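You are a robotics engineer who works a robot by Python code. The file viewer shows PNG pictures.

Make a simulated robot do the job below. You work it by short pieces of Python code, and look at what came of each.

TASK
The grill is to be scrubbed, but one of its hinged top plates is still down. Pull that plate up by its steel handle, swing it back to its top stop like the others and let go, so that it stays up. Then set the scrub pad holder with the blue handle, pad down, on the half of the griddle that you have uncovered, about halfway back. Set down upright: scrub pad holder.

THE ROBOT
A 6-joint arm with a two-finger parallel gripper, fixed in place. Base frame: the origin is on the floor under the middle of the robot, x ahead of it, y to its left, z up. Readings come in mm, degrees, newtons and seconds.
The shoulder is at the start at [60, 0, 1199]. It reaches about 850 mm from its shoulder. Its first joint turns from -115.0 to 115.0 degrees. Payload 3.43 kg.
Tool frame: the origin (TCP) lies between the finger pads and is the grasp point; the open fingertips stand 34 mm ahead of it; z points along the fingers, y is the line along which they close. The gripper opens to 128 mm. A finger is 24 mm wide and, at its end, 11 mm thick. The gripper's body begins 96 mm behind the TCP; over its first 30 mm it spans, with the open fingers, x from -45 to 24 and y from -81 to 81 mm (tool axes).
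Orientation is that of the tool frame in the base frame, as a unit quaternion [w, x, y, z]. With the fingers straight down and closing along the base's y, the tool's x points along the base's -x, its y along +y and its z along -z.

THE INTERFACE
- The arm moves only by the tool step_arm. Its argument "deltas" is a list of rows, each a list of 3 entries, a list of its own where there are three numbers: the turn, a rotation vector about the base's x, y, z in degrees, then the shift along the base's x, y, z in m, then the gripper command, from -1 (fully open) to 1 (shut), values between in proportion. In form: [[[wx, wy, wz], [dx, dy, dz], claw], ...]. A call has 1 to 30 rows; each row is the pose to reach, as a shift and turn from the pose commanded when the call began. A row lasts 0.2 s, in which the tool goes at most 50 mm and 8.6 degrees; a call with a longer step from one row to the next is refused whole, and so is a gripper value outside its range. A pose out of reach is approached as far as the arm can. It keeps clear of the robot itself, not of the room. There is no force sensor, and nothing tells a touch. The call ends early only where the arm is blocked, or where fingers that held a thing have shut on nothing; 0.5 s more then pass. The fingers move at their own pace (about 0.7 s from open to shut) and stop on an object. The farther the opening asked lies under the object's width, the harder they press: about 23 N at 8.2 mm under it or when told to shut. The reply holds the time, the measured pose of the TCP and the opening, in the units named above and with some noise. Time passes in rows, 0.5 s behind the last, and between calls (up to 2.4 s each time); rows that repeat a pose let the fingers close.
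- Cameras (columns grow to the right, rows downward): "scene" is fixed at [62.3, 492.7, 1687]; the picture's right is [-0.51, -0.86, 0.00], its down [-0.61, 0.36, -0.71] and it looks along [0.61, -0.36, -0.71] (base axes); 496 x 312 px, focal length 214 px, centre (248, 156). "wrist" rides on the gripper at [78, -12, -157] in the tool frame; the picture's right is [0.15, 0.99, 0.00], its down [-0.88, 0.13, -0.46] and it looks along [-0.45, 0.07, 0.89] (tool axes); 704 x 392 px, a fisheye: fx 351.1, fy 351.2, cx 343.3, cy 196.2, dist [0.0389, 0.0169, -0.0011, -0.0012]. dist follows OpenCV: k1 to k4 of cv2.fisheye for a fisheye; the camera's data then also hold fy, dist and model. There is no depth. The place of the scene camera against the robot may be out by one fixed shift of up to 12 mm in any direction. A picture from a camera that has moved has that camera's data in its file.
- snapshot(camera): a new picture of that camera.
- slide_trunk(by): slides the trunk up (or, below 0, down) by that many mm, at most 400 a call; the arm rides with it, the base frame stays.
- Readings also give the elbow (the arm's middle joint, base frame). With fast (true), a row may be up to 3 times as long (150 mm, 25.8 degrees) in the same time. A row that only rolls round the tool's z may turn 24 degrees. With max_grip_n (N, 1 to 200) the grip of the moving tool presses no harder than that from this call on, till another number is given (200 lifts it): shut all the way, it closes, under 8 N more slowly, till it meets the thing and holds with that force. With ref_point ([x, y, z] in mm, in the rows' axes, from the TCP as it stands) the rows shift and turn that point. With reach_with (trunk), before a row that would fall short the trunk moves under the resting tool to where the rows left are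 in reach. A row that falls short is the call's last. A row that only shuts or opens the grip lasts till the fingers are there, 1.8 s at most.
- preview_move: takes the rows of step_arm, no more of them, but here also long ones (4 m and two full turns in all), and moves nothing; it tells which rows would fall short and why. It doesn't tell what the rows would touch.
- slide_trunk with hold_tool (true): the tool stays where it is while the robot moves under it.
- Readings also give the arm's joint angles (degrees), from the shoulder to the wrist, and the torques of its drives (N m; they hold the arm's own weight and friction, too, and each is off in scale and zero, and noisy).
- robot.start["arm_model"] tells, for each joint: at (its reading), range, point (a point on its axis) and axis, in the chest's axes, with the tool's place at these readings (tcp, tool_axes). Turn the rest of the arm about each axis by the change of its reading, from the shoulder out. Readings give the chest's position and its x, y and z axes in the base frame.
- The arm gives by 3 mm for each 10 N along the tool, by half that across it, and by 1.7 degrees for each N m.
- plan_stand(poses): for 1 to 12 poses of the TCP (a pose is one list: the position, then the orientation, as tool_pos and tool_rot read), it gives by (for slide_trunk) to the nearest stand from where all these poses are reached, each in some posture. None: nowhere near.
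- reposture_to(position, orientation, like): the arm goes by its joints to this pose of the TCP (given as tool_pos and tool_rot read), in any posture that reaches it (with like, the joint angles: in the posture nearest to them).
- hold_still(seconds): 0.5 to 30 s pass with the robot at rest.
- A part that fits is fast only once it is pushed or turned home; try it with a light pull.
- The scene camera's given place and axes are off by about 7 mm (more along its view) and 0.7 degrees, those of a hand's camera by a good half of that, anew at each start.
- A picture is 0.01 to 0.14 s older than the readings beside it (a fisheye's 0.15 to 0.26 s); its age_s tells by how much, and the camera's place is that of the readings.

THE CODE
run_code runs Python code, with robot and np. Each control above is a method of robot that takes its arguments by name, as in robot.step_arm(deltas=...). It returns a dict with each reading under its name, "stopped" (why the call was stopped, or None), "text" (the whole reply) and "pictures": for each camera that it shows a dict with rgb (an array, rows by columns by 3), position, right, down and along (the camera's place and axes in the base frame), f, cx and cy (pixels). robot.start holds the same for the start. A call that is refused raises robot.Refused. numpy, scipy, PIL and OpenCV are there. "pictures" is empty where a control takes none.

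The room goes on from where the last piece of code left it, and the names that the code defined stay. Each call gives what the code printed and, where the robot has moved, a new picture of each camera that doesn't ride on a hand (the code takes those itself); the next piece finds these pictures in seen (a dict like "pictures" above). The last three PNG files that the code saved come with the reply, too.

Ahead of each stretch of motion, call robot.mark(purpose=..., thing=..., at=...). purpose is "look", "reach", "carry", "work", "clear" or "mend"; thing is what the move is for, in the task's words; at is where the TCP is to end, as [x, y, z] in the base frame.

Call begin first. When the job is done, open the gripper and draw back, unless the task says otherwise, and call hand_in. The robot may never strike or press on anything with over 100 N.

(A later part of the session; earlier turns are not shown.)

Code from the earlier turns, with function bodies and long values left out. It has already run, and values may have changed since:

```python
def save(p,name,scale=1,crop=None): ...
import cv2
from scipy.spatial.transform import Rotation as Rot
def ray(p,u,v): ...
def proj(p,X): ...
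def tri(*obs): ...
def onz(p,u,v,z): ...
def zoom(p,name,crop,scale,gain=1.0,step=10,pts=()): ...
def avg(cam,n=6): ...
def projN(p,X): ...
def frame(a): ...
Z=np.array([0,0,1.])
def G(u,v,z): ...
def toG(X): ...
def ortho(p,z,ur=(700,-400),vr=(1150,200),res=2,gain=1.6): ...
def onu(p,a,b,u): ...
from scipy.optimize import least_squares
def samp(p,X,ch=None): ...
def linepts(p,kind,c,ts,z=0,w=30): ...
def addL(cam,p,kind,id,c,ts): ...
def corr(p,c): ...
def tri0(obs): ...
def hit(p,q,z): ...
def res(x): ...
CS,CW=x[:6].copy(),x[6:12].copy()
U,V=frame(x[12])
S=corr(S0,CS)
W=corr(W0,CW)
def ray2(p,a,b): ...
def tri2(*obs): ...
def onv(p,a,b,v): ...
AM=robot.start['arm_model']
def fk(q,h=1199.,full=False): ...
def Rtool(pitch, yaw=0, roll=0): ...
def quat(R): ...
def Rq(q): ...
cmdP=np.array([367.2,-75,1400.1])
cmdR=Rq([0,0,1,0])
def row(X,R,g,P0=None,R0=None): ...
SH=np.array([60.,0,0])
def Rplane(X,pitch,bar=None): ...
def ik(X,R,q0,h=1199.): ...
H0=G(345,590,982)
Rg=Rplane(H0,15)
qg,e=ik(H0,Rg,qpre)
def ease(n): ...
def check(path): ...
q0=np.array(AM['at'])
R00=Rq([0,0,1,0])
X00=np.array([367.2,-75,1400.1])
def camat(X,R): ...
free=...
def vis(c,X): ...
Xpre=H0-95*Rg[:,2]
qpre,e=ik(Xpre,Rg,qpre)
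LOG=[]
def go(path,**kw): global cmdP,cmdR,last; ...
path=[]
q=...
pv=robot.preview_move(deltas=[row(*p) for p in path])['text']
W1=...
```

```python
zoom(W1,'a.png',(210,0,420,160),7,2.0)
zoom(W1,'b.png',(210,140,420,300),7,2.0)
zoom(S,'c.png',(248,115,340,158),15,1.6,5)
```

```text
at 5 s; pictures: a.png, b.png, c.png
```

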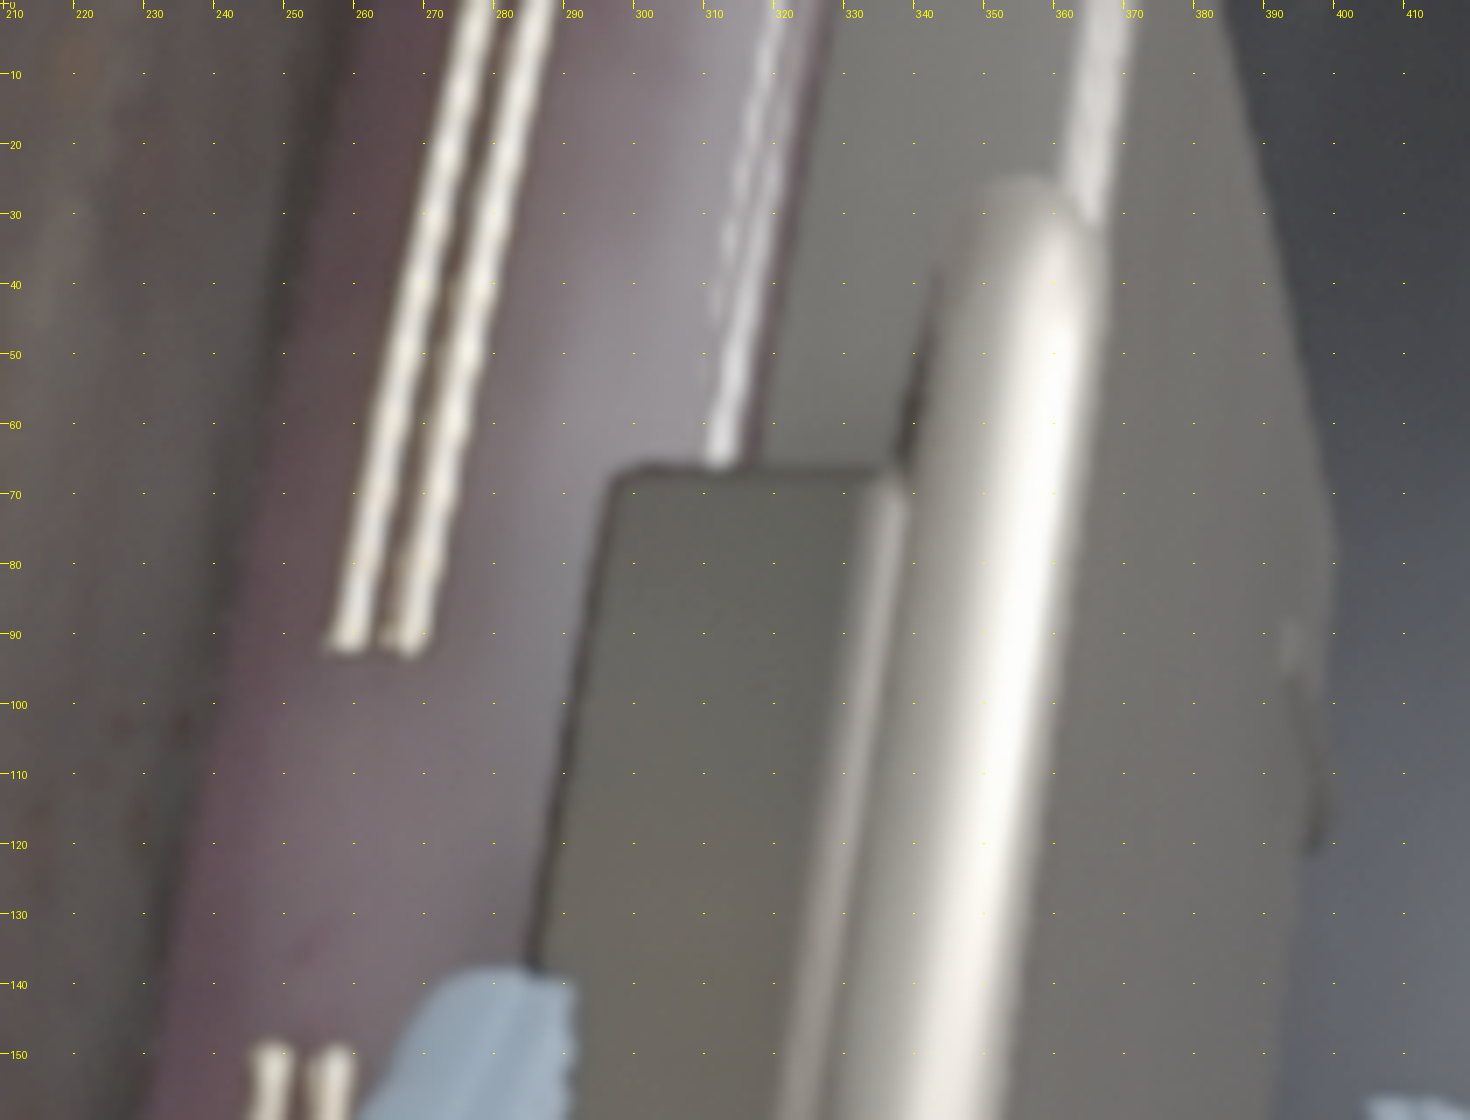

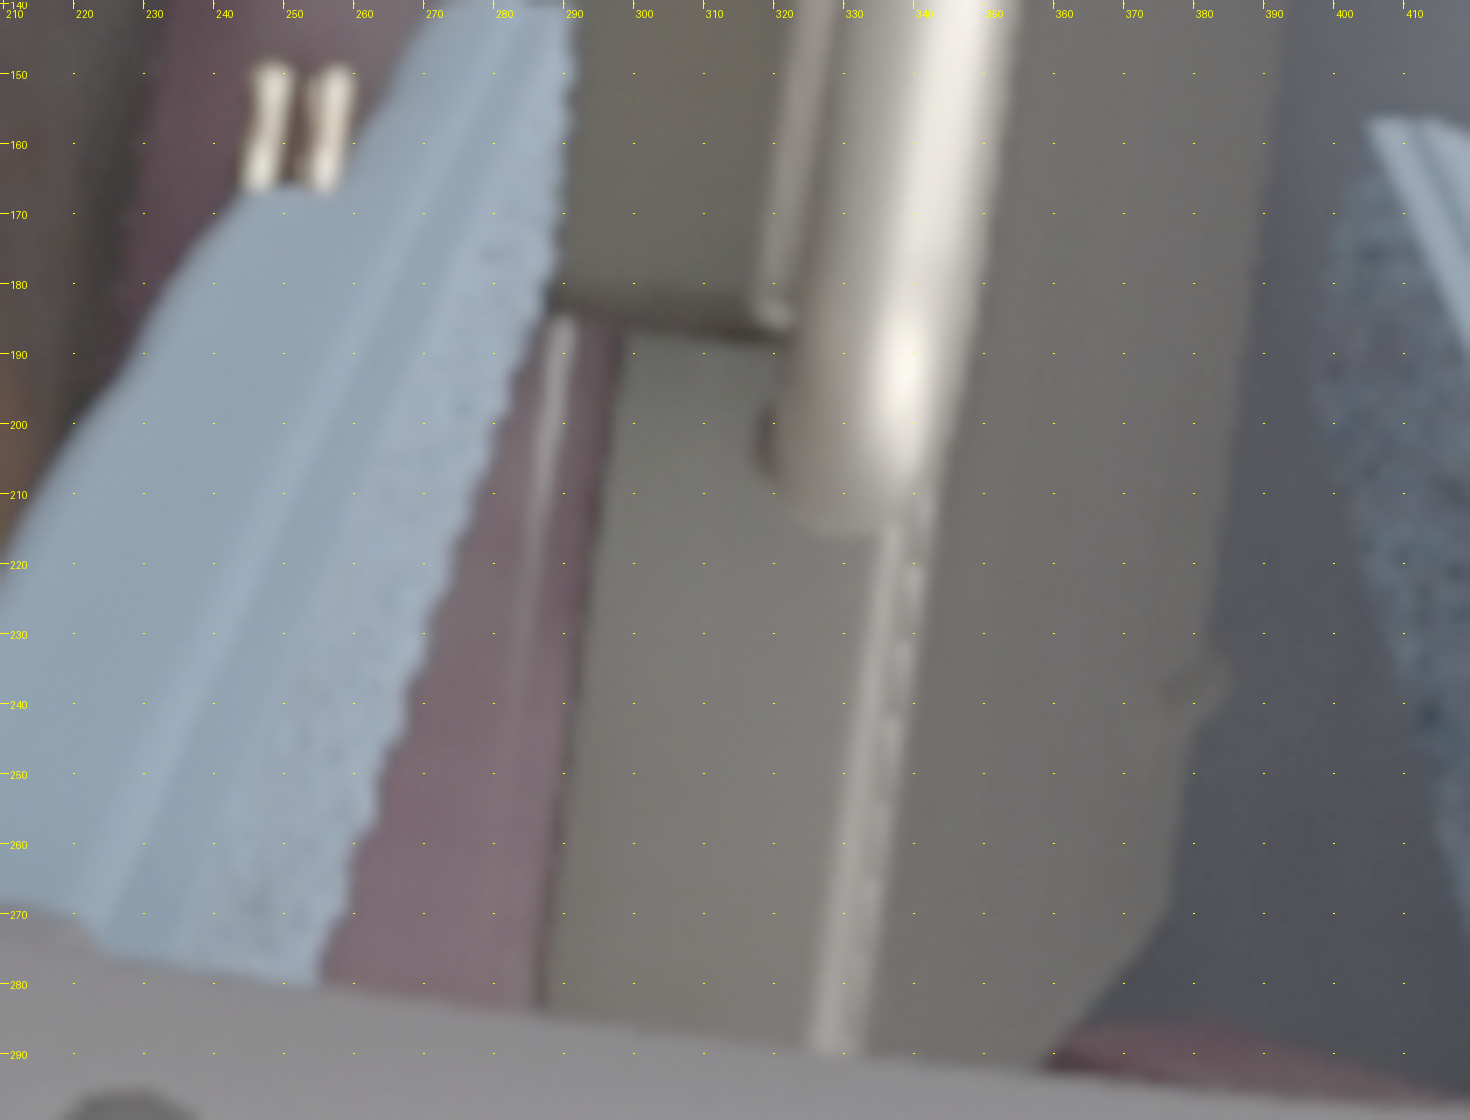

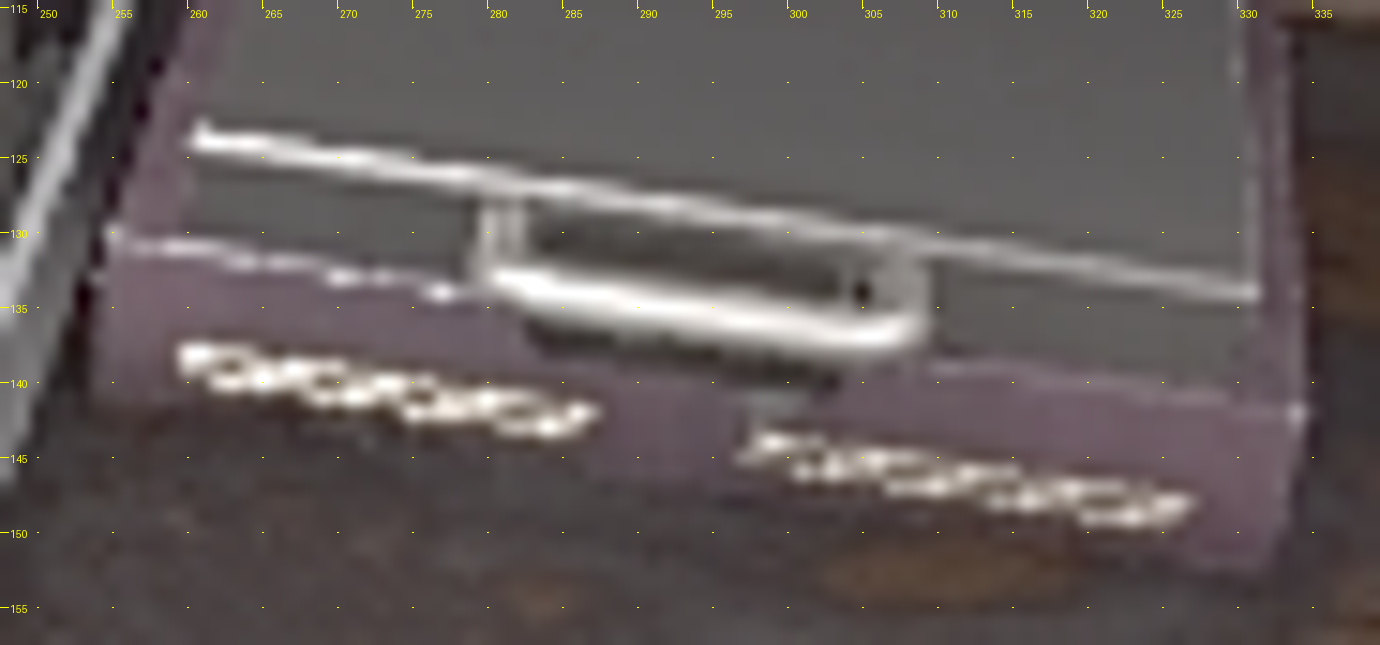

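```python
F0={'bar':(74,590,982),'ct':(194,667,968),'cb':(194,672,918),'si':(29,655,880),'so':(190,655,880),'pt':(224,668,915),'fb':(226,646,856),'cr':(194,1005,968),'rb':(226,1010,856),'root':(74,667,955)}
OB=[ # cam, raised, feature, side(+1 left,-1 right,0 line), px, sigma
(S,0,'bar',0,(294,135.3),.5),(W,0,'bar',0,(278,228),1.2),(W1,0,'bar',0,(347.5,100),2),(W1,0,'bar',0,(339.5,160),2),
(W,0,'bar',-1,(252,204.5),2),(W,0,'bar',1,(301,254),2),(S,0,'bar',-1,(308.3,137),.7),(S,0,'bar',1,(279.5,133.2),.7),
(S,1,'bar',0,(411,42),.4),(S,1,'bar',1,(396,41.2),.7),(S,1,'bar',-1,(430.6,42.8),.7),
(S,0,'ct',1,(260.3,123.5),.4),(S,0,'ct',-1,(331.3,134),.4),(W,0,'ct',0,(255,247),1),(W1,0,'ct',0,(366,10),2),(W1,0,'ct',0,(330,280),2),(S,1,'ct',1,(362.5,51.9),.5),(S,1,'ct',-1,(448.5,59.2),.5),
(W1,0,'cb',0,(323,30),2),(W1,0,'cb',0,(291,250),2),(S,0,'cb',1,(259.8,130.5),.7),(S,0,'cb',-1,(329.8,140.5),.7),(S,1,'cb',1,(361.5,60),.5),(S,1,'cb',-1,(448.3,67),.5),(W,1,'cb',1,(10,303),1.5),
(S,0,'si',1,(287,142.7),.6),(S,0,'si',-1,(297,144.5),.6),(W1,0,'si',1,(263.5,92.5),2),(W1,0,'si',-1,(253,149),2),(S,1,'si',1,(399,68.3),.6),(S,1,'si',-1,(412.3,70),.6),
(S,0,'so',1,(259.5,138.5),.6),(S,0,'so',-1,(326.5,148.8),.6),(W,0,'so',1,(320.5,271),1.2),(W1,0,'so',0,(272,50),2),(S,1,'so',1,(363.5,65.3),.6),(S,1,'so',-1,(451.5,73.3),.6),(W,1,'so',1,(19,288),1.5),
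(S,0,'pt',1,(254.7,130),.6),(S,0,'pt',-1,(334.3,142),.6),(W1,0,'pt',0,(316,30),2),(W1,0,'pt',0,(288,200),2),(W,0,'pt',0,(302,275),1),(S,1,'pt',1,(355.5,60),.7),(S,1,'pt',-1,(455.5,67.5),.7),(W,1,'pt',1,(24,314),2),
(S,0,'fb',1,(253.5,141.3),.6),(S,0,'fb',-1,(332,152.7),.6),(W1,0,'fb',0,(248,60),2),(W1,0,'fb',0,(231,150),2),(W,0,'fb',-1,(204,141),2),(W,0,'fb',1,(327,274),2),(S,1,'fb',1,(355,71),.7),(S,1,'fb',-1,(457,80),.7),(W,1,'fb',1,(45,290),2),
(S,0,'cr',1,(270,94.5),.6),(S,0,'cr',-1,(329.3,101),.6),(W1,0,'cr',1,(400.5,78),2),(W1,0,'cr',-1,(376,269),2),
(S,1,'rb',1,(336.5,103),.7),(S,1,'rb',-1,(410,112),.7),(W,1,'rb',0,(45,197),2),
(W,0,'root',-1,(231,218),2),(W,0,'root',1,(276,264.5),2),(S,1,'root',1,(387.7,56.7),.8),(S,1,'root',-1,(420,59.5),.8),(W1,0,'root',0,(326,205),4)]
FN=list(F0)
def rot2(p,h,th):
    d=np.array(p)-h;c,s=np.cos(np.radians(th)),np.sin(np.radians(th));return h+np.array([c*d[0]+s*d[1],-s*d[0]+c*d[1]])
def obsres(cam,uc,w,vz,side,px,sg):
    if side: return list((proj(cam,G(uc+side*w,*vz))-px)/sg)
    o,d=ray(cam,*px);n=np.cross(G(0,*vz)-o,U);n/=np.linalg.norm(n);return [n@d*cam['f']/sg]
def res2(x):
    uc,du,vh,zh,th=x[:5];F=dict(zip(FN,x[5:].reshape(-1,3)));r=[]
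    for cam,up,f,side,px,sg in OB:
        vz=rot2(F[f][1:],x[2:4],th) if up else F[f][1:]
        r+=obsres(cam,uc-du*up,F[f][0],vz,side,px,sg)
    r+=[(F['rb'][0]-F['fb'][0])/1,(F['rb'][2]-F['fb'][2])/2,(F['cr'][0]-F['ct'][0])/2,(F['cr'][2]-F['ct'][2])/2,(F['root'][0]-F['bar'][0])/1,*(F['si'][1:]-F['so'][1:])/.5,(du-472)/8]
    return np.array(r)
f2=least_squares(res2,np.r_[365,472,1100,870,58,np.array(list(F0.values())).ravel()],loss='soft_l1');x2=f2.x
print(x2[:5].round(1),np.sqrt(np.diag(np.linalg.inv(f2.jac.T@f2.jac)))[:5].round(1),f2.cost,len(f2.fun))
for n,p in zip(FN,x2[5:].reshape(-1,3)): print(n,p.round(1),rot2(p[1:],x2[2:4],x2[4]).round(1))
```

```text
[ 363.6  465.5 1118.   860.1   55.7] [0.7 2.3 6.1 6.8 0.8] 15.32190600500579 124
bar [ 72.9 591.4 980.9] [ 920.8 1363.1]
ct [193.8 666.8 967.9] [ 952.7 1293.5]
cb [195.  666.3 923.7] [ 915.8 1269. ]
si [ 29.  645.2 878.4] [ 866.6 1260.9]
so [191.7 645.2 878.4] [ 866.6 1260.9]
pt [223.5 663.7 918.4] [ 910.  1268.2]
fb [224.4 651.7 849.6] [ 846.4 1239.3]
cr [ 193.  1012.8  968.6] [1148.4 1008.2]
rb [ 224.2 1015.4  849.7] [1051.6  939. ]
root [ 72.9 668.9 954.4] [ 942.6 1284.2]
at 5 s; pictures: none, as the robot has not moved
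```

```python
HG=x2[2:4].copy();BAR=np.array([591.,981.]);UG=328;DEP=17
def barat(th,u=None): return G(UG if u is None else u,*rot2(BAR,HG,th))
def hold(th,pitch,dep=None):
    B=barat(th);R=Rplane(B,pitch);return B-(DEP if dep is None else dep)*R[:,2],R
from scipy.spatial.transform import Slerp
def seg(X0,R0,g0,X1,R1,g1,ss):
    sl=Slerp([0,1],Rot.from_matrix([R0,R1]));return [(X0+(X1-X0)*s,sl(min(s,1)).as_matrix(),g0+(g1-g0)*s) for s in ss]
Xg,Rg=hold(0,15);Xg=Xg-[0,0,1]
path=seg(cmdP,cmdR,0,Xg,Rg,0.15,ease(5))+[(Xg,Rg,0.15),(Xg,Rg,1)]
print(check(path));go(path)
W2=corr(avg('wrist',3),CW);zoom(W2,'a.png',(0,0,704,392),2,1.5,50,pts=[barat(0),barat(0,291),barat(0,400)])
```

```text
[19.2  0.4]
t: 7.2
tool_pos: [634.0, -181.2, 985.9]
tool_rot: [0.467, 0.668, 0.425, 0.395]
finger_gap: 18.9
joint angles: [17.6, 55.3, 0.0, 113.1, -0.2, -63.7, 97.7]
joint torques: [0.43, -12.57, -0.02, -1.95, 0.01, -0.64, -0.02]
elbow: [310.5, -82.0, 1338.3]
joints allow a turn about the tool's z of: [70.0, -270.0]
trunk travel left (down, up): [-879.0, 111.0]
chest position: [0.5, 0.3, 1199.0]
chest axes: [[1.0, 0.0, 0.0002], [0.0, 1.0, -0.0001], [-0.0002, 0.0001, 1.0]]
stopped None G [320.  576.6 985.9] err [-0.5  0.1  1.5] [-0.3  0.2  0.1]
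at 7 s; pictures: scene, a.png
```

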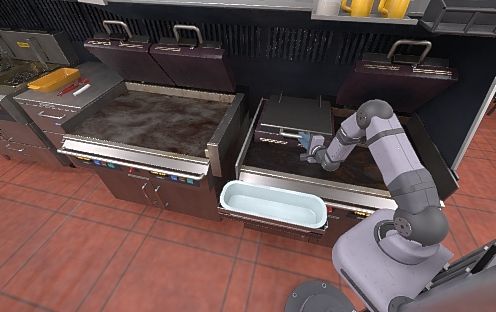

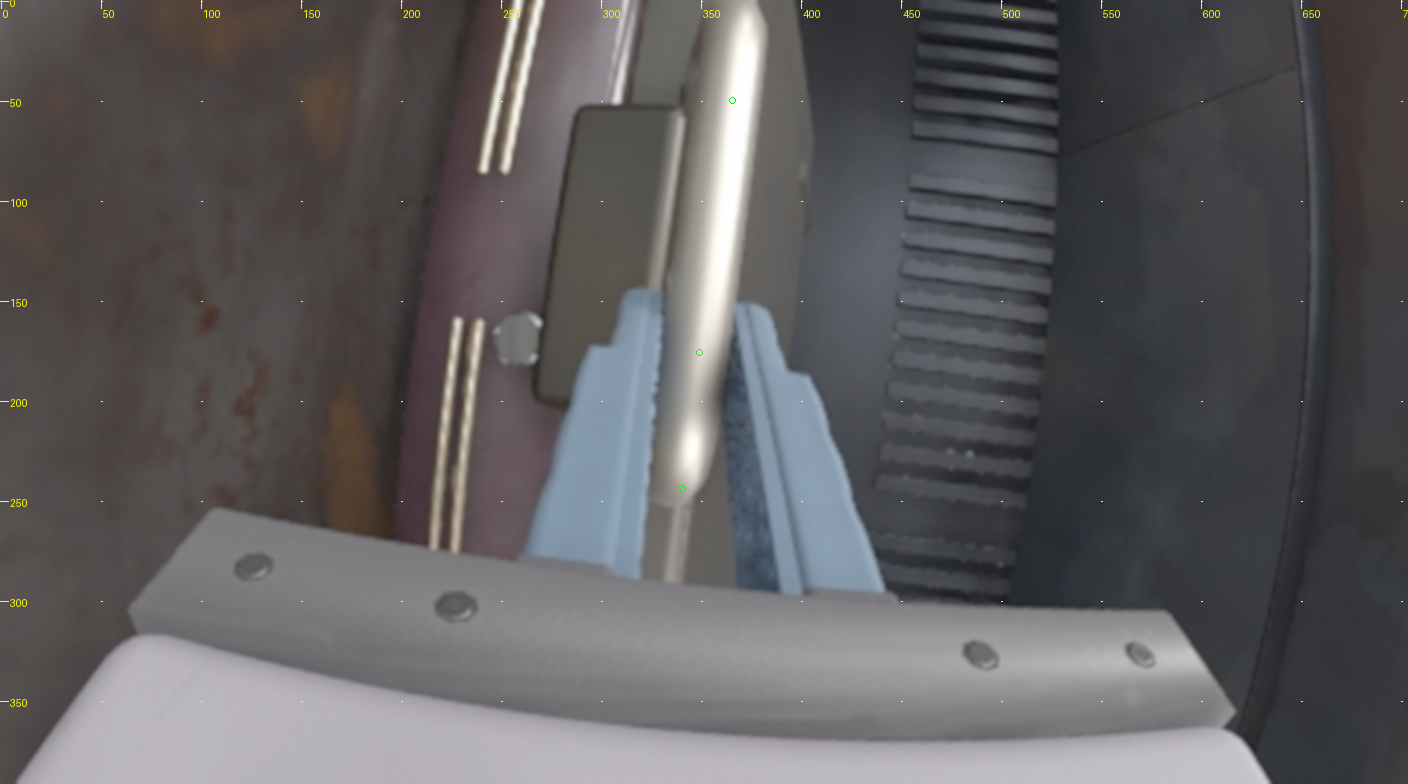

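```python
S2=corr(avg('scene',4),CS);zoom(S2,'a.png',(265,115,335,165),16,1.5,pts=[barat(0),cmdP+34*cmdR[:,2]+15*cmdR[:,1]+12*cmdR[:,0],cmdP+34*cmdR[:,2]+15*cmdR[:,1]-12*cmdR[:,0]])
for h in(1199,1305):
    q=np.array(last['joint angles'])
    for th in [0,5,10,15,20,25,30,35,40,43,45,46,47,48,49,50]:
        B=barat(th);el=np.degrees(np.arctan2(B[2]-h,np.hypot(B[0]-60,B[1])))
        pit=15-(th/47)*(25 if h==1199 else 18)
        X,R=hold(th,pit);q,e=ik(X,R,q,h);print(h,th,round(pit,1),round(el,1),toG(B),q.round(1),round(e,1))
```

```text
1199 0 15.0 -19.4 [328. 591. 981.] [ 17.5  54.9   0.  113.3  -0.  -63.2  97.7] 0.0
1199 5 12.3 -15.3 [ 328.   603.5 1026.5] [ 18.   49.4   0.  114.1  -0.  -61.2  96.2] 0.0
1199 10 9.7 -11.3 [ 328.   620.  1070.7] [ 18.7  44.8   0.  113.2  -0.  -58.3  94.8] 0.0
1199 15 7.0 -7.4 [ 328.   640.3 1113.3] [ 19.4  41.5   0.  110.4  -0.  -54.9  93.3] 0.0
1199 20 4.4 -3.8 [ 328.   664.1 1154. ] [ 20.3  39.6   0.  105.9  -0.  -51.1  92. ] 0.0
1199 25 1.7 -0.5 [ 328.   691.5 1192.4] [ 21.2  39.3   0.   99.5  -0.  -47.1  90.8] 0.0
1199 30 -1.0 2.3 [ 328.   722.1 1228.3] [ 22.2  40.7   0.   91.2  -0.  -42.8  89.6] 0.0
1199 35 -3.6 4.6 [ 328.   755.7 1261.4] [ 23.2  43.9   0.   80.6  -0.  -38.1  88.6] 0.0
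1199 40 -6.3 6.6 [ 328.   792.  1291.5] [ 24.1  49.4   0.   66.7  -0.  -32.4  87.6] 0.0
1199 43 -7.9 7.5 [ 328.   815.1 1308. ] [ 24.7  54.3   0.   55.8  -0.  -28.   87.1] 0.0
1199 45 -8.9 8.1 [ 328.   830.9 1318.3] [ 25.1  58.8   0.   46.3  -0.  -24.   86.8] 0.0
1199 46 -9.5 8.4 [ 328.   838.9 1323.2] [ 25.3  61.7   0.   40.2  -0.  -21.4  86.6] 0.0
1199 47 -10.0 8.6 [ 328.  847. 1328.] [ 25.4  65.6   0.   32.3  -0.  -17.9  86.5] 0.0
1199 48 -10.5 8.8 [ 328.   855.2 1332.7] [25.6 75.1  0.  13.3 -0.  -8.9 86.4] 0.2
1199 49 -11.1 9.0 [ 328.   863.5 1337.2] [25.8 75.   0.  13.3 -0.  -9.3 86.2] 8.6
1199 50 -11.6 9.2 [ 328.   871.9 1341.5] [26.  74.9  0.  13.3 -0.  -9.7 86.1] 17.2
1305 0 15.0 -27.6 [328. 591. 981.] [ 17.5  74.6   0.   99.9  -0.  -69.5  97.7] 0.0
1305 5 13.1 -23.9 [ 328.   603.5 1026.5] [ 18.   68.2   0.  103.3  -0.  -68.3  96.6] 0.0
1305 10 11.2 -20.0 [ 328.   620.  1070.7] [ 18.7  62.4   0.  104.7  -0.  -65.9  95.5] 0.0
1305 15 9.3 -16.1 [ 328.   640.3 1113.3] [ 19.4  57.6   0.  104.1  -0.  -62.4  94.4] 0.0
1305 20 7.3 -12.4 [ 328.   664.1 1154. ] [ 20.3  54.1   0.  101.5  -0.  -58.2  93.4] 0.0
1305 25 5.4 -9.0 [ 328.   691.5 1192.4] [ 21.2  52.    0.   96.9  -0.  -53.4  92.4] 0.0
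1305 30 3.5 -5.9 [ 328.   722.1 1228.3] [ 22.2  51.6   0.   90.1  -0.  -48.2  91.5] 0.0
1305 35 1.6 -3.2 [ 328.   755.7 1261.4] [ 23.2  53.    0.   81.1  -0.  -42.5  90.6] 0.0
1305 40 -0.3 -1.0 [ 328.   792.  1291.5] [ 24.1  56.6   0.   68.9  -0.  -35.9  89.9] 0.0
1305 43 -1.5 0.2 [ 328.   815.1 1308. ] [ 24.7  60.2   0.   59.4  -0.  -31.1  89.5] 0.0
1305 45 -2.2 0.9 [ 328.   830.9 1318.3] [ 25.1  63.6   0.   51.5  -0.  -27.3  89.2] 0.0
1305 46 -2.6 1.2 [ 328.   838.9 1323.2] [ 25.3  65.6   0.   46.8  -0.  -25.1  89.1] 0.0
1305 47 -3.0 1.5 [ 328.  847. 1328.] [ 25.4  68.2   0.   41.2  -0.  -22.4  89. ] 0.0
1305 48 -3.4 1.8 [ 328.   855.2 1332.7] [ 25.6  71.5   0.   34.1  -0.  -19.   88.8] 0.0
1305 49 -3.8 2.1 [ 328.   863.5 1337.2] [ 25.8  77.2   0.   22.4  -0.  -13.4  88.7] 0.0
1305 50 -4.1 2.4 [ 328.   871.9 1341.5] [26.  81.5  0.  13.3 -0.  -9.  88.6] 6.2
at 7 s; pictures: a.png
```

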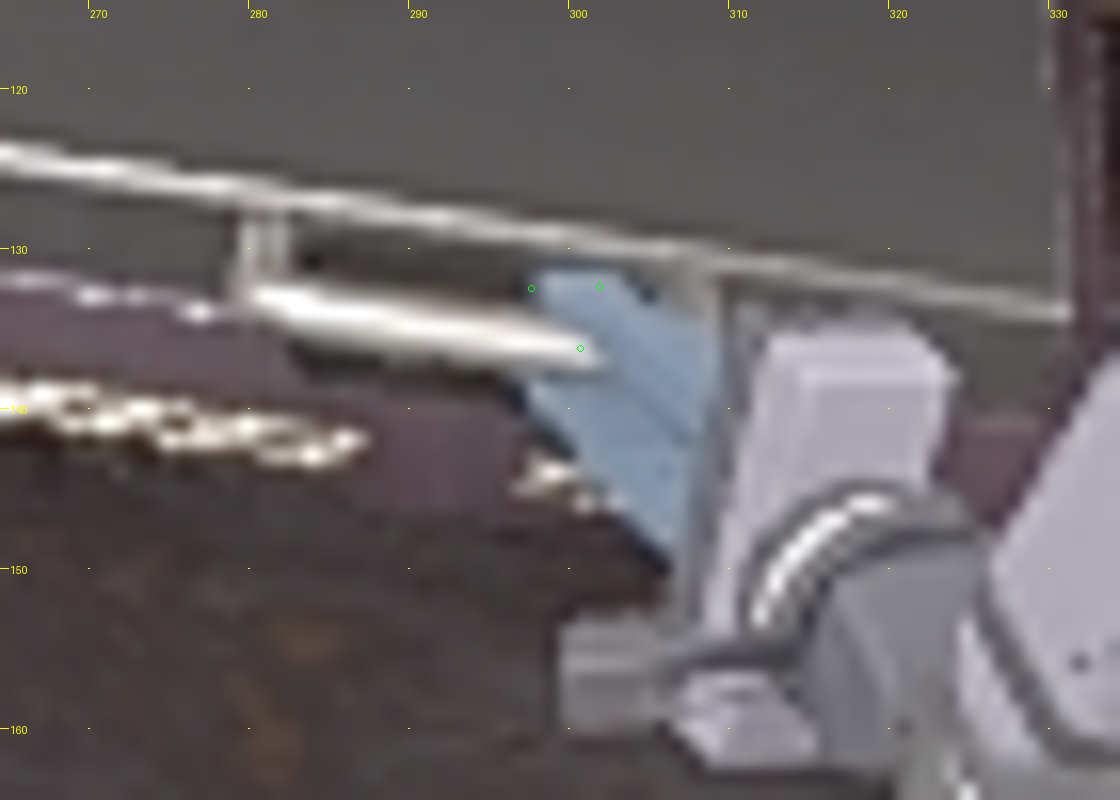

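```python
pitf=lambda th:15-(th/47)*24
robot.mark(purpose='work',thing='hinged top plate, by its steel handle',at=[float(a) for a in hold(47,pitf(47))[0]])
path=[(*hold(th,pitf(th)),1) for th in 32*ease(14)]
print(check(path));pv=robot.preview_move(deltas=[row(*p) for p in path])['text'];print(pv)
def platepts(th):
    F=dict(zip(FN,x2[5:].reshape(-1,3)));return [G(x2[0]+s*F[n][0],*rot2(F[n][1:],HG,th)) for n in('bar','ct','fb','so','si','cr','rb') for s in(1,-1)]
if pv.startswith('every'):
    go(path)
    S3=corr(avg('scene',4),CS);W3=corr(avg('wrist',3),CW)
    zoom(W3,'a.png',(0,0,704,392),2,1.5,50,pts=[barat(32),barat(32,400)]+platepts(32))
    zoom(S3,'b.png',(240,50,380,140),10,1.8,pts=platepts(32))
```

```text
[28.   1.8]
every row is in reach
t: 10.4
tool_pos: [732.9, -278.9, 1242.7]
tool_rot: [0.592, 0.585, 0.391, 0.393]
finger_gap: 19.0
joint angles: [22.5, 40.6, 0.0, 87.9, 0.4, -39.0, 89.5]
joint torques: [2.12, -17.12, -0.02, -8.64, -0.03, -2.6, -0.21]
elbow: [263.6, -83.4, 1400.2]
joints allow a turn about the tool's z of: [80.0, -260.0]
trunk travel left (down, up): [-879.0, 111.0]
chest position: [0.7, 0.7, 1199.0]
chest axes: [[1.0, 0.0, 0.0], [0.0, 1.0, -0.0005], [0.0, 0.0005, 1.0]]
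stopped None G [ 320.8  715.6 1242.7] err [-0.8 -3.9  1.2] [ 0.9  0.  -0.1]
at 10 s; pictures: scene, a.png, b.png
```

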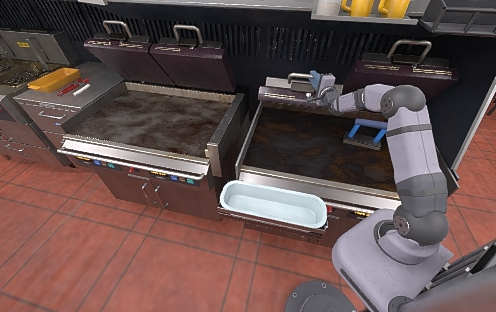

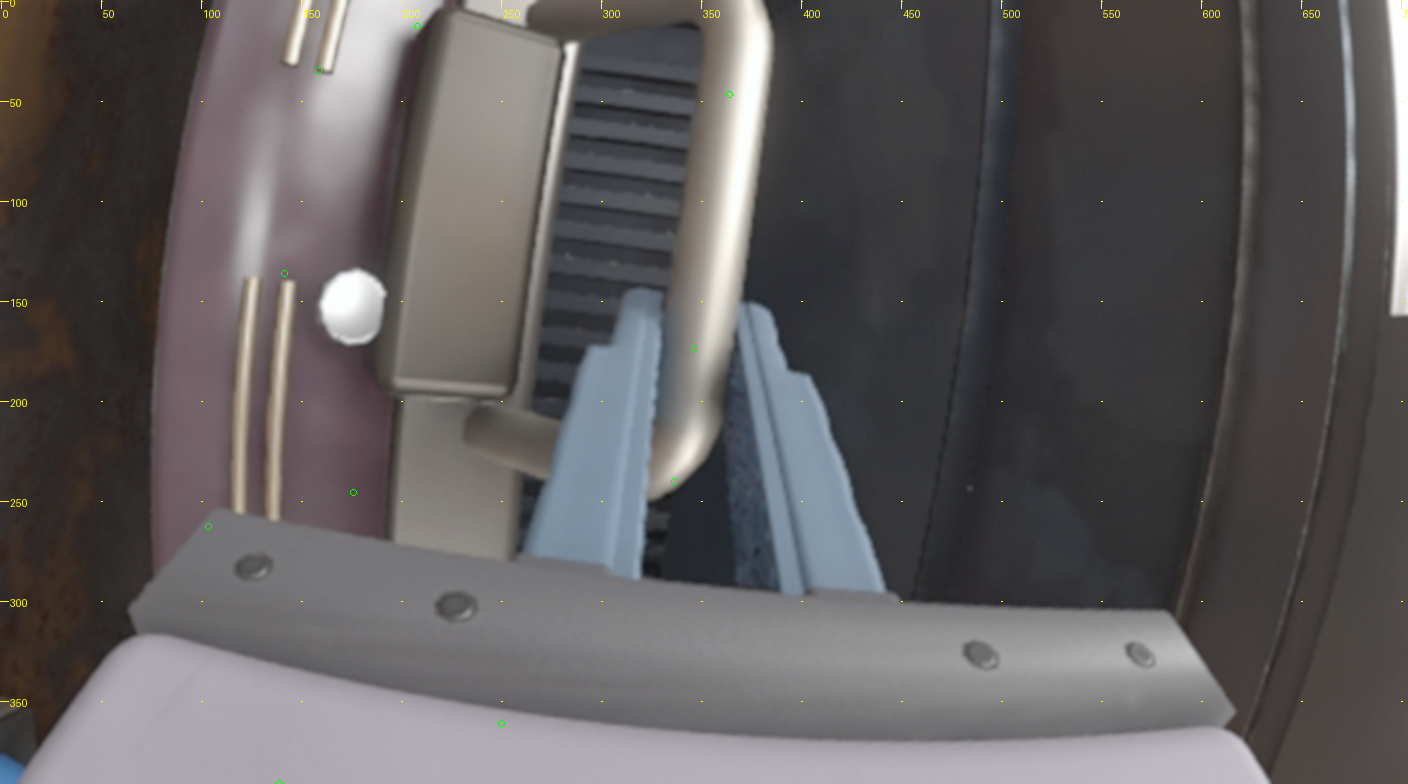

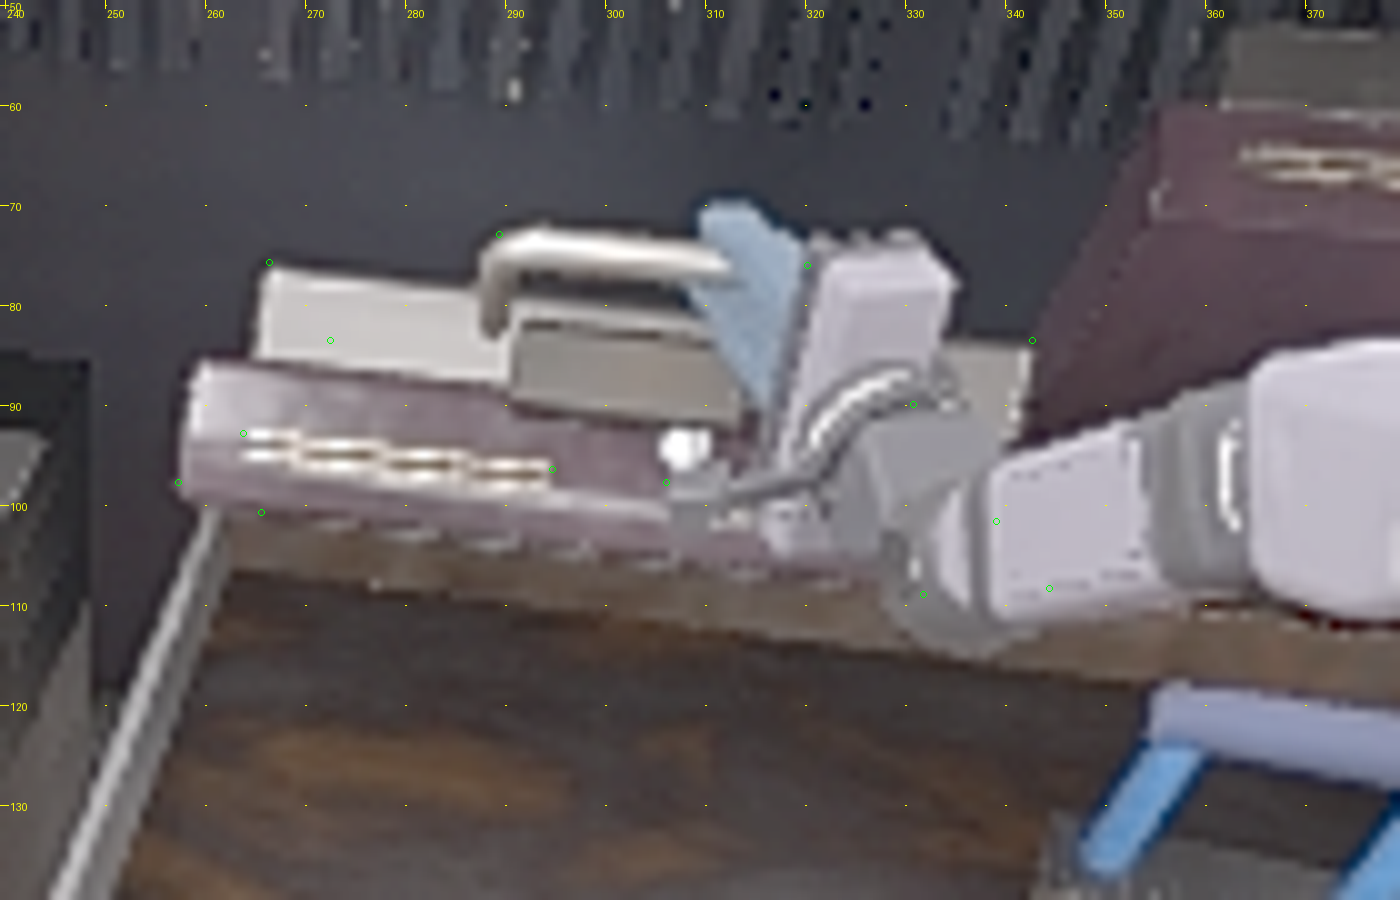

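```python
zoom(W3,'a.png',(60,0,400,280),4,1.4,20)
zoom(S3,'b.png',(250,65,350,110),14,1.2,5)
```

```text
at 10 s; pictures: a.png, b.png
```

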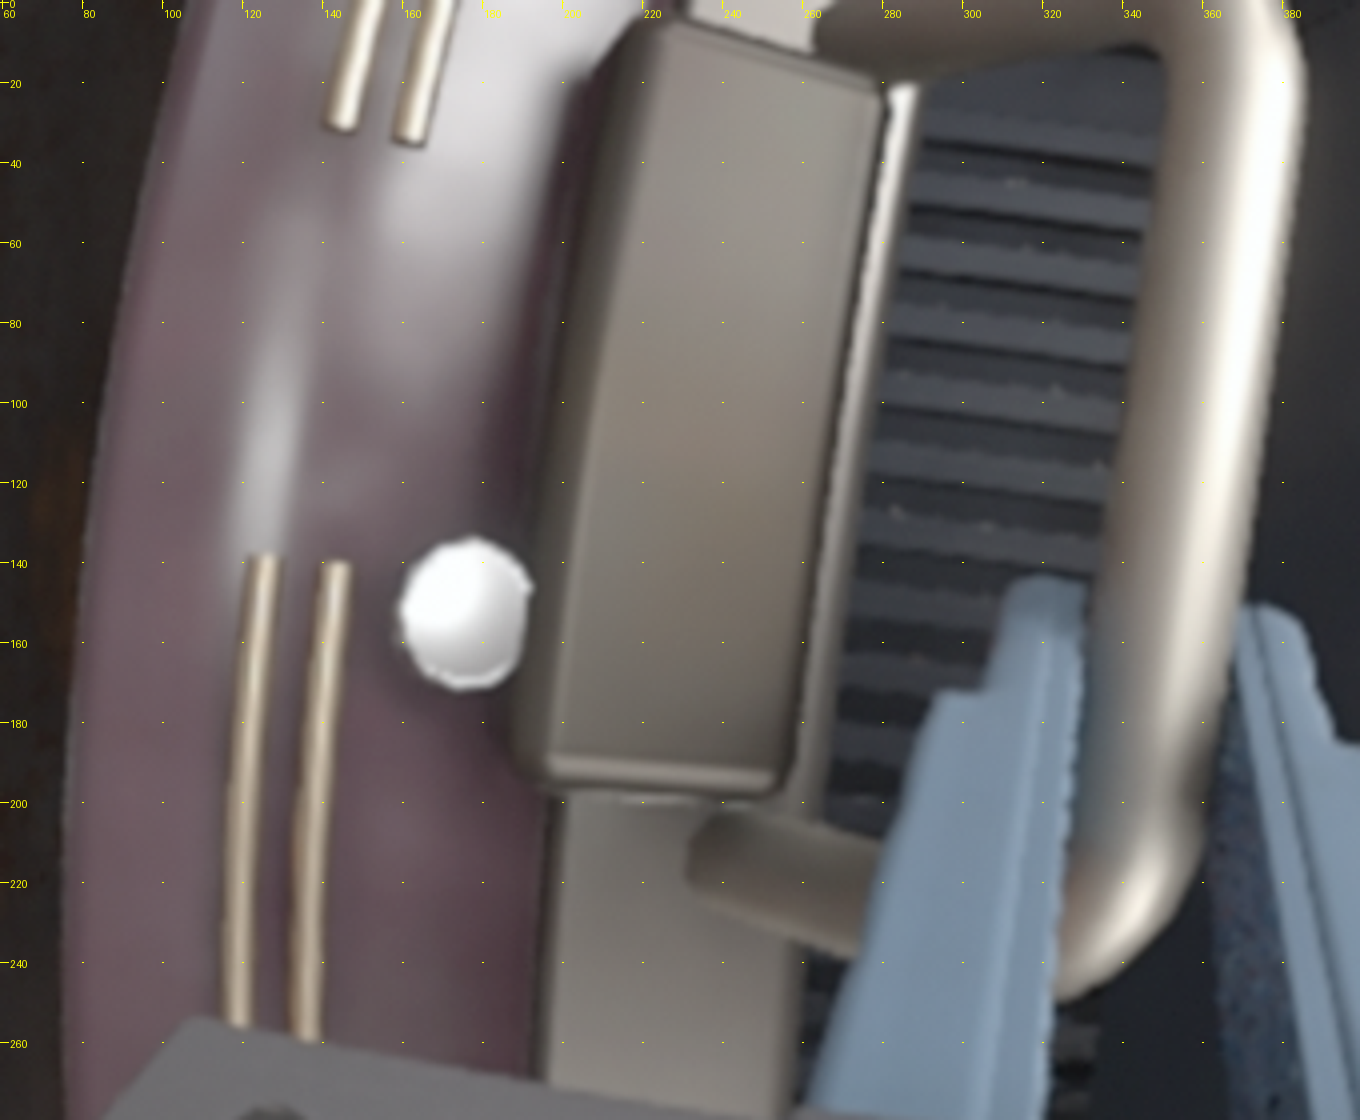

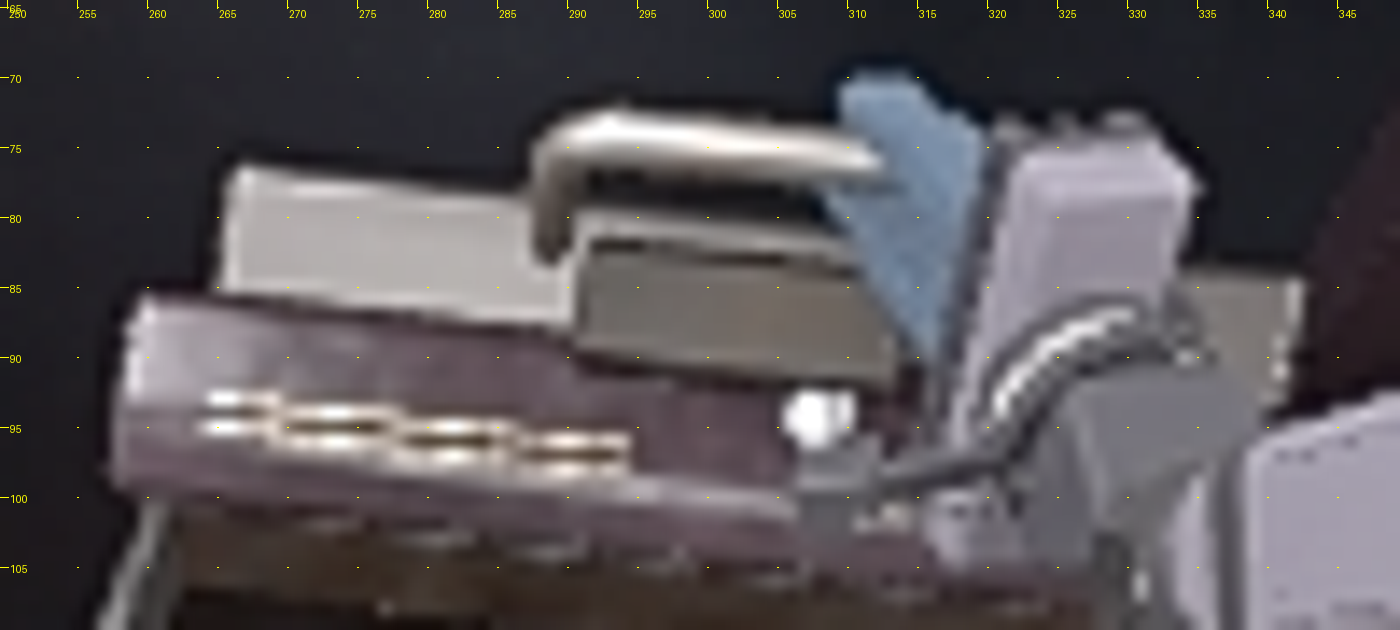

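```python
OB2=OB+[(W2,0,'si',1,(246.5,86.5),2),(W2,0,'si',-1,(233.5,158.5),2),(W2,0,'bar',0,(358,100),2),
(W3,2,'si',1,(153,34.5),2),(W3,2,'si',-1,(135,138.5),2),(W3,2,'bar',0,(358.5,100),2),(W3,2,'ct',0,(274,100),3),(W3,2,'cb',0,(196,240),3),(W3,2,'root',-1,(242,212),4),
(S3,2,'bar',0,(300,75.3),.5),(S3,2,'bar',1,(289,74),.7),(S3,2,'ct',1,(266,76.8),.5),(S3,2,'ct',-1,(342.7,84.7),.5),(S3,2,'cb',1,(265.2,85.3),.5),(S3,2,'so',1,(263.8,93.8),.5),(S3,2,'si',1,(294.3,97),.5)]
def fitplate(OBS,ths):
    n=len(ths)
    def res2(x):
        uc,du=x[:2];th=np.r_[0,x[4:4+n]];F=dict(zip(FN,x[4+n:].reshape(-1,3)));r=[]
        for cam,up,f,side,px,sg in OBS:
            r+=obsres(cam,uc-du*(up==1),F[f][0],rot2(F[f][1:],x[2:4],th[up]),side,px,sg)
        r+=[(F['rb'][0]-F['fb'][0])/1,(F['rb'][2]-F['fb'][2])/2,(F['cr'][0]-F['ct'][0])/2,(F['cr'][2]-F['ct'][2])/2,(F['root'][0]-F['bar'][0])/1,*(F['si'][1:]-F['so'][1:])/.5,(du-472)/8]
        return np.array(r)
    f=least_squares(res2,np.r_[365,472,1100,870,ths,np.array(list(F0.values())).ravel()],loss='soft_l1');x=f.x
    print(x[:4+n].round(1),np.sqrt(np.diag(np.linalg.inv(f.jac.T@f.jac)))[:4+n].round(1),round(f.cost,1),len(f.fun))
    F=dict(zip(FN,x[4+n:].reshape(-1,3)))
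    for k in('bar','si','fb'): print(k,F[k].round(1),[rot2(F[k][1:],x[2:4],t).round(1) for t in x[4:4+n]])
    return x,F
x3,F3=fitplate(OB2,[56,32])
for e in(45,46,47,48,49,51):
    path=[(*hold(th,pitf(th)),1) for th in 32+(e-32)*ease(10)]
    print(e,robot.preview_move(deltas=[row(*p) for p in path])['text'])
```

```text
[ 363.2  464.  1117.2  863.4   55.7   31.7] [0.5 1.9 5.8 5.7 0.8 0.4] 20.8 151
bar [ 72.8 590.3 981. ] [array([ 917.4, 1365. ]), array([ 730.5, 1240.2])]
si [ 29.2 644.8 878.3] [array([ 863.3, 1262. ]), array([ 723. , 1124.1])]
fb [223.9 651.4 849.9] [array([ 843.6, 1240.6]), array([ 713.7, 1096.5])]
45 every row is in reach
46 every row is in reach
47 every row is in reach
48 every row is in reach
49 would fall short: row 10 (row 10: the arm is stretched; short by 9.0 mm and 0.0 degrees; the last pose is in reach with the trunk moved by 100.0 mm; with reach_with the robot looks for a place from which the rows are in reach)
51 would fall short: row 8, 9, 10 (row 8: the arm is stretched; short by 3.0 mm and 0.0 degrees; no clear posture reaches the last pose from here; with reach_with the robot looks for a place from which the rows are in reach)
at 10 s; pictures: scene
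```

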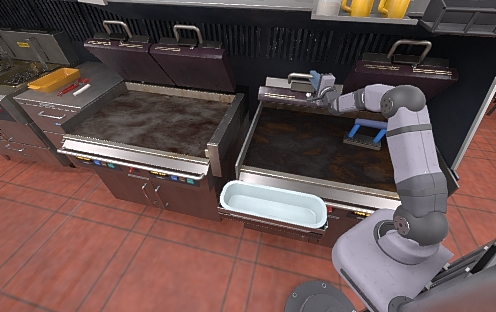

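```python
r=robot.slide_trunk(by=108,hold_tool=True);print(r['text'],r['stopped']);print(toG(r['tool_pos']),toG(cmdP));last=r
HG=x3[2:4].copy();BAR=F3['bar'][1:].copy()
pit0=pitf(32)
for e in(48,48.5,49,49.5,50):
    path=[(*hold(32+(e-32)*s,pit0+(-2.2-pit0)*s,15),1) for s in ease(10)]
    print(e,check(path),robot.preview_move(deltas=[row(*p) for p in path])['text'],ik(*path[-1][:2],[25,70,0,35,0,-20,88],1307))
print(toG(hold(32,pit0,15)[0]))
```

```text
t: 12.4
tool_pos: [733.2, -279.2, 1242.9]
tool_rot: [0.595, 0.581, 0.391, 0.394]
finger_gap: 19.0
joint angles: [22.5, 53.8, 0.0, 86.9, 0.1, -51.8, 89.6]
joint torques: [1.7, -18.4, -0.06, -6.8, 0.17, -1.86, -0.17]
elbow: [300.5, -97.9, 1448.3]
trunk travel left (down, up): [-987.0, 3.0]
chest position: [-0.3, 1.4, 1304.1]
chest axes: [[1.0, 0.0, 0.0002], [0.0, 1.0, -0.0004], [-0.0002, 0.0004, 1.0]] None
[ 320.8  716.  1242.9] [ 321.5  719.5 1241.5]
48 [19.7  0.4] every row is in reach (array([ 2.55482862e+01,  7.04361176e+01,  0.00000000e+00,  3.53375941e+01,
       -2.49190541e-02, -1.79723565e+01,  8.92452899e+01]), np.float64(1.0881780926171988e-12))
48.5 [20.4  0.4] every row is in reach (array([ 2.56392114e+01,  7.24264669e+01,  0.00000000e+00,  3.09829190e+01,
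       -2.85275582e-02, -1.56080309e+01,  8.92529843e+01]), np.float64(2.7705634511281025e-11))
49 [21.   0.4] every row is in reach (array([ 2.57297556e+01,  7.52036212e+01,  0.00000000e+00,  2.50820502e+01,
       -3.54460876e-02, -1.24843166e+01,  8.92640178e+01]), np.float64(4.0644727258306897e-13))
49.5 [21.6  0.5] every row is in reach (array([ 2.58199100e+01,  8.09427387e+01,  0.00000000e+00,  1.33269711e+01,
       -6.78117974e-02, -6.46866435e+00,  8.93006701e+01]), np.float64(0.8313971113473215))
50 [22.2  0.5] would fall short: row 10 (row 10: the arm is stretched; short by 4.0 mm and 0.0 degrees; no clear posture reaches the last pose from here; with reach_with the robot looks for a place from which the rows are in reach) (array([ 2.59096413e+01,  8.07539226e+01,  0.00000000e+00,  1.33267440e+01,
       -6.88274443e-02, -6.28362251e+00,  8.93055604e+01]), np.float64(4.863577205548086))
[ 322.3  718.8 1242. ]
at 12 s; pictures: scene
```

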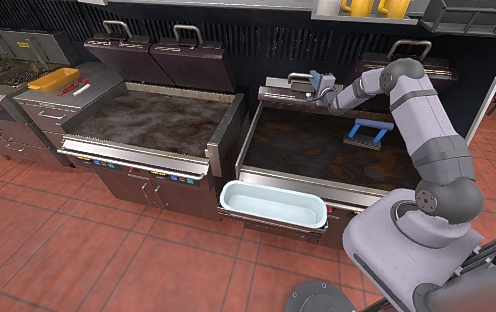

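```python
e=49
path=[(*hold(32+(e-32)*s,pit0+(-2.2-pit0)*s,15),1) for s in ease(9)]
robot.mark(purpose='work',thing='hinged top plate, by its steel handle',at=[float(a) for a in path[-1][0]])
go(path)
x2[0]=x3[0];x2[5:]=np.array(list(F3.values())).ravel()
S4=corr(avg('scene',4),CS);W4=corr(avg('wrist',3),CW)
zoom(W4,'a.png',(0,0,704,392),2,1.5,50,pts=[barat(49),barat(49,400)]+platepts(49))
zoom(S4,'b.png',(240,25,400,125),9,1.8,pts=platepts(49))
def load(r):
    q=r['joint angles'];t=np.array(r['joint torques']);X,R,p,a=fk(q,full=True)
    rad=lambda v:np.hypot(v[0],v[1])*np.sign(v[:2]@(X-p[1])[:2])
    up=(p[3]-p[1])/1000;fo=(p[5]-p[3])/1000;to=(X+15*R[:,2]-p[5])/1000
    g=np.array([-11.7*rad(up)/.299,-5.3*rad(fo)/.305,-1.42*rad(to)/.266]);m=np.array([t[1]-t[3],t[3]-t[5],t[5]])-g
    A=np.array([[v[2],-rad(v)] for v in(up,fo,to)]);print('extra torque',m.round(2),'force fwd,up',np.linalg.lstsq(A,m,rcond=None)[0].round(1))
for l in LOG: load(l[2])
load(r)
```

```text
t: 14.7
tool_pos: [826.2, -369.7, 1341.5]
tool_rot: [0.609, 0.587, 0.374, 0.381]
finger_gap: 19.0
joint angles: [25.9, 74.2, 0.0, 25.5, -2.3, -11.6, 91.6]
joint torques: [2.57, -22.42, -0.08, -9.19, 0.17, -2.6, -0.07]
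elbow: [326.2, -128.5, 1350.8]
joints allow a turn about the tool's z of: [80.0, -260.0]
trunk travel left (down, up): [-987.0, 3.0]
chest position: [0.7, -0.6, 1303.6]
chest axes: [[1.0, 0.0, -0.0004], [0.0, 1.0, -0.0004], [0.0004, 0.0004, 1.0]]
stopped None G [ 322.5  845.7 1341.5] err [-0.6 -0.4  3.8] [0.5 0.1 0.3]
extra torque [0.1  0.03 0.02] force fwd,up [ 0.  -0.2]
extra torque [-0.29  0.35  0.73] force fwd,up [-1.7 -0.9]
extra torque [ 0.12 -1.54 -1.18] force fwd,up [4.2 3.8]
extra torque [-1.67 -1.3  -1.18] force fwd,up [-6.8  4.5]
extra torque [-1.41 -1.13 -0.44] force fwd,up [0.1 3.9]
at 15 s; pictures: scene, a.png, b.png
```

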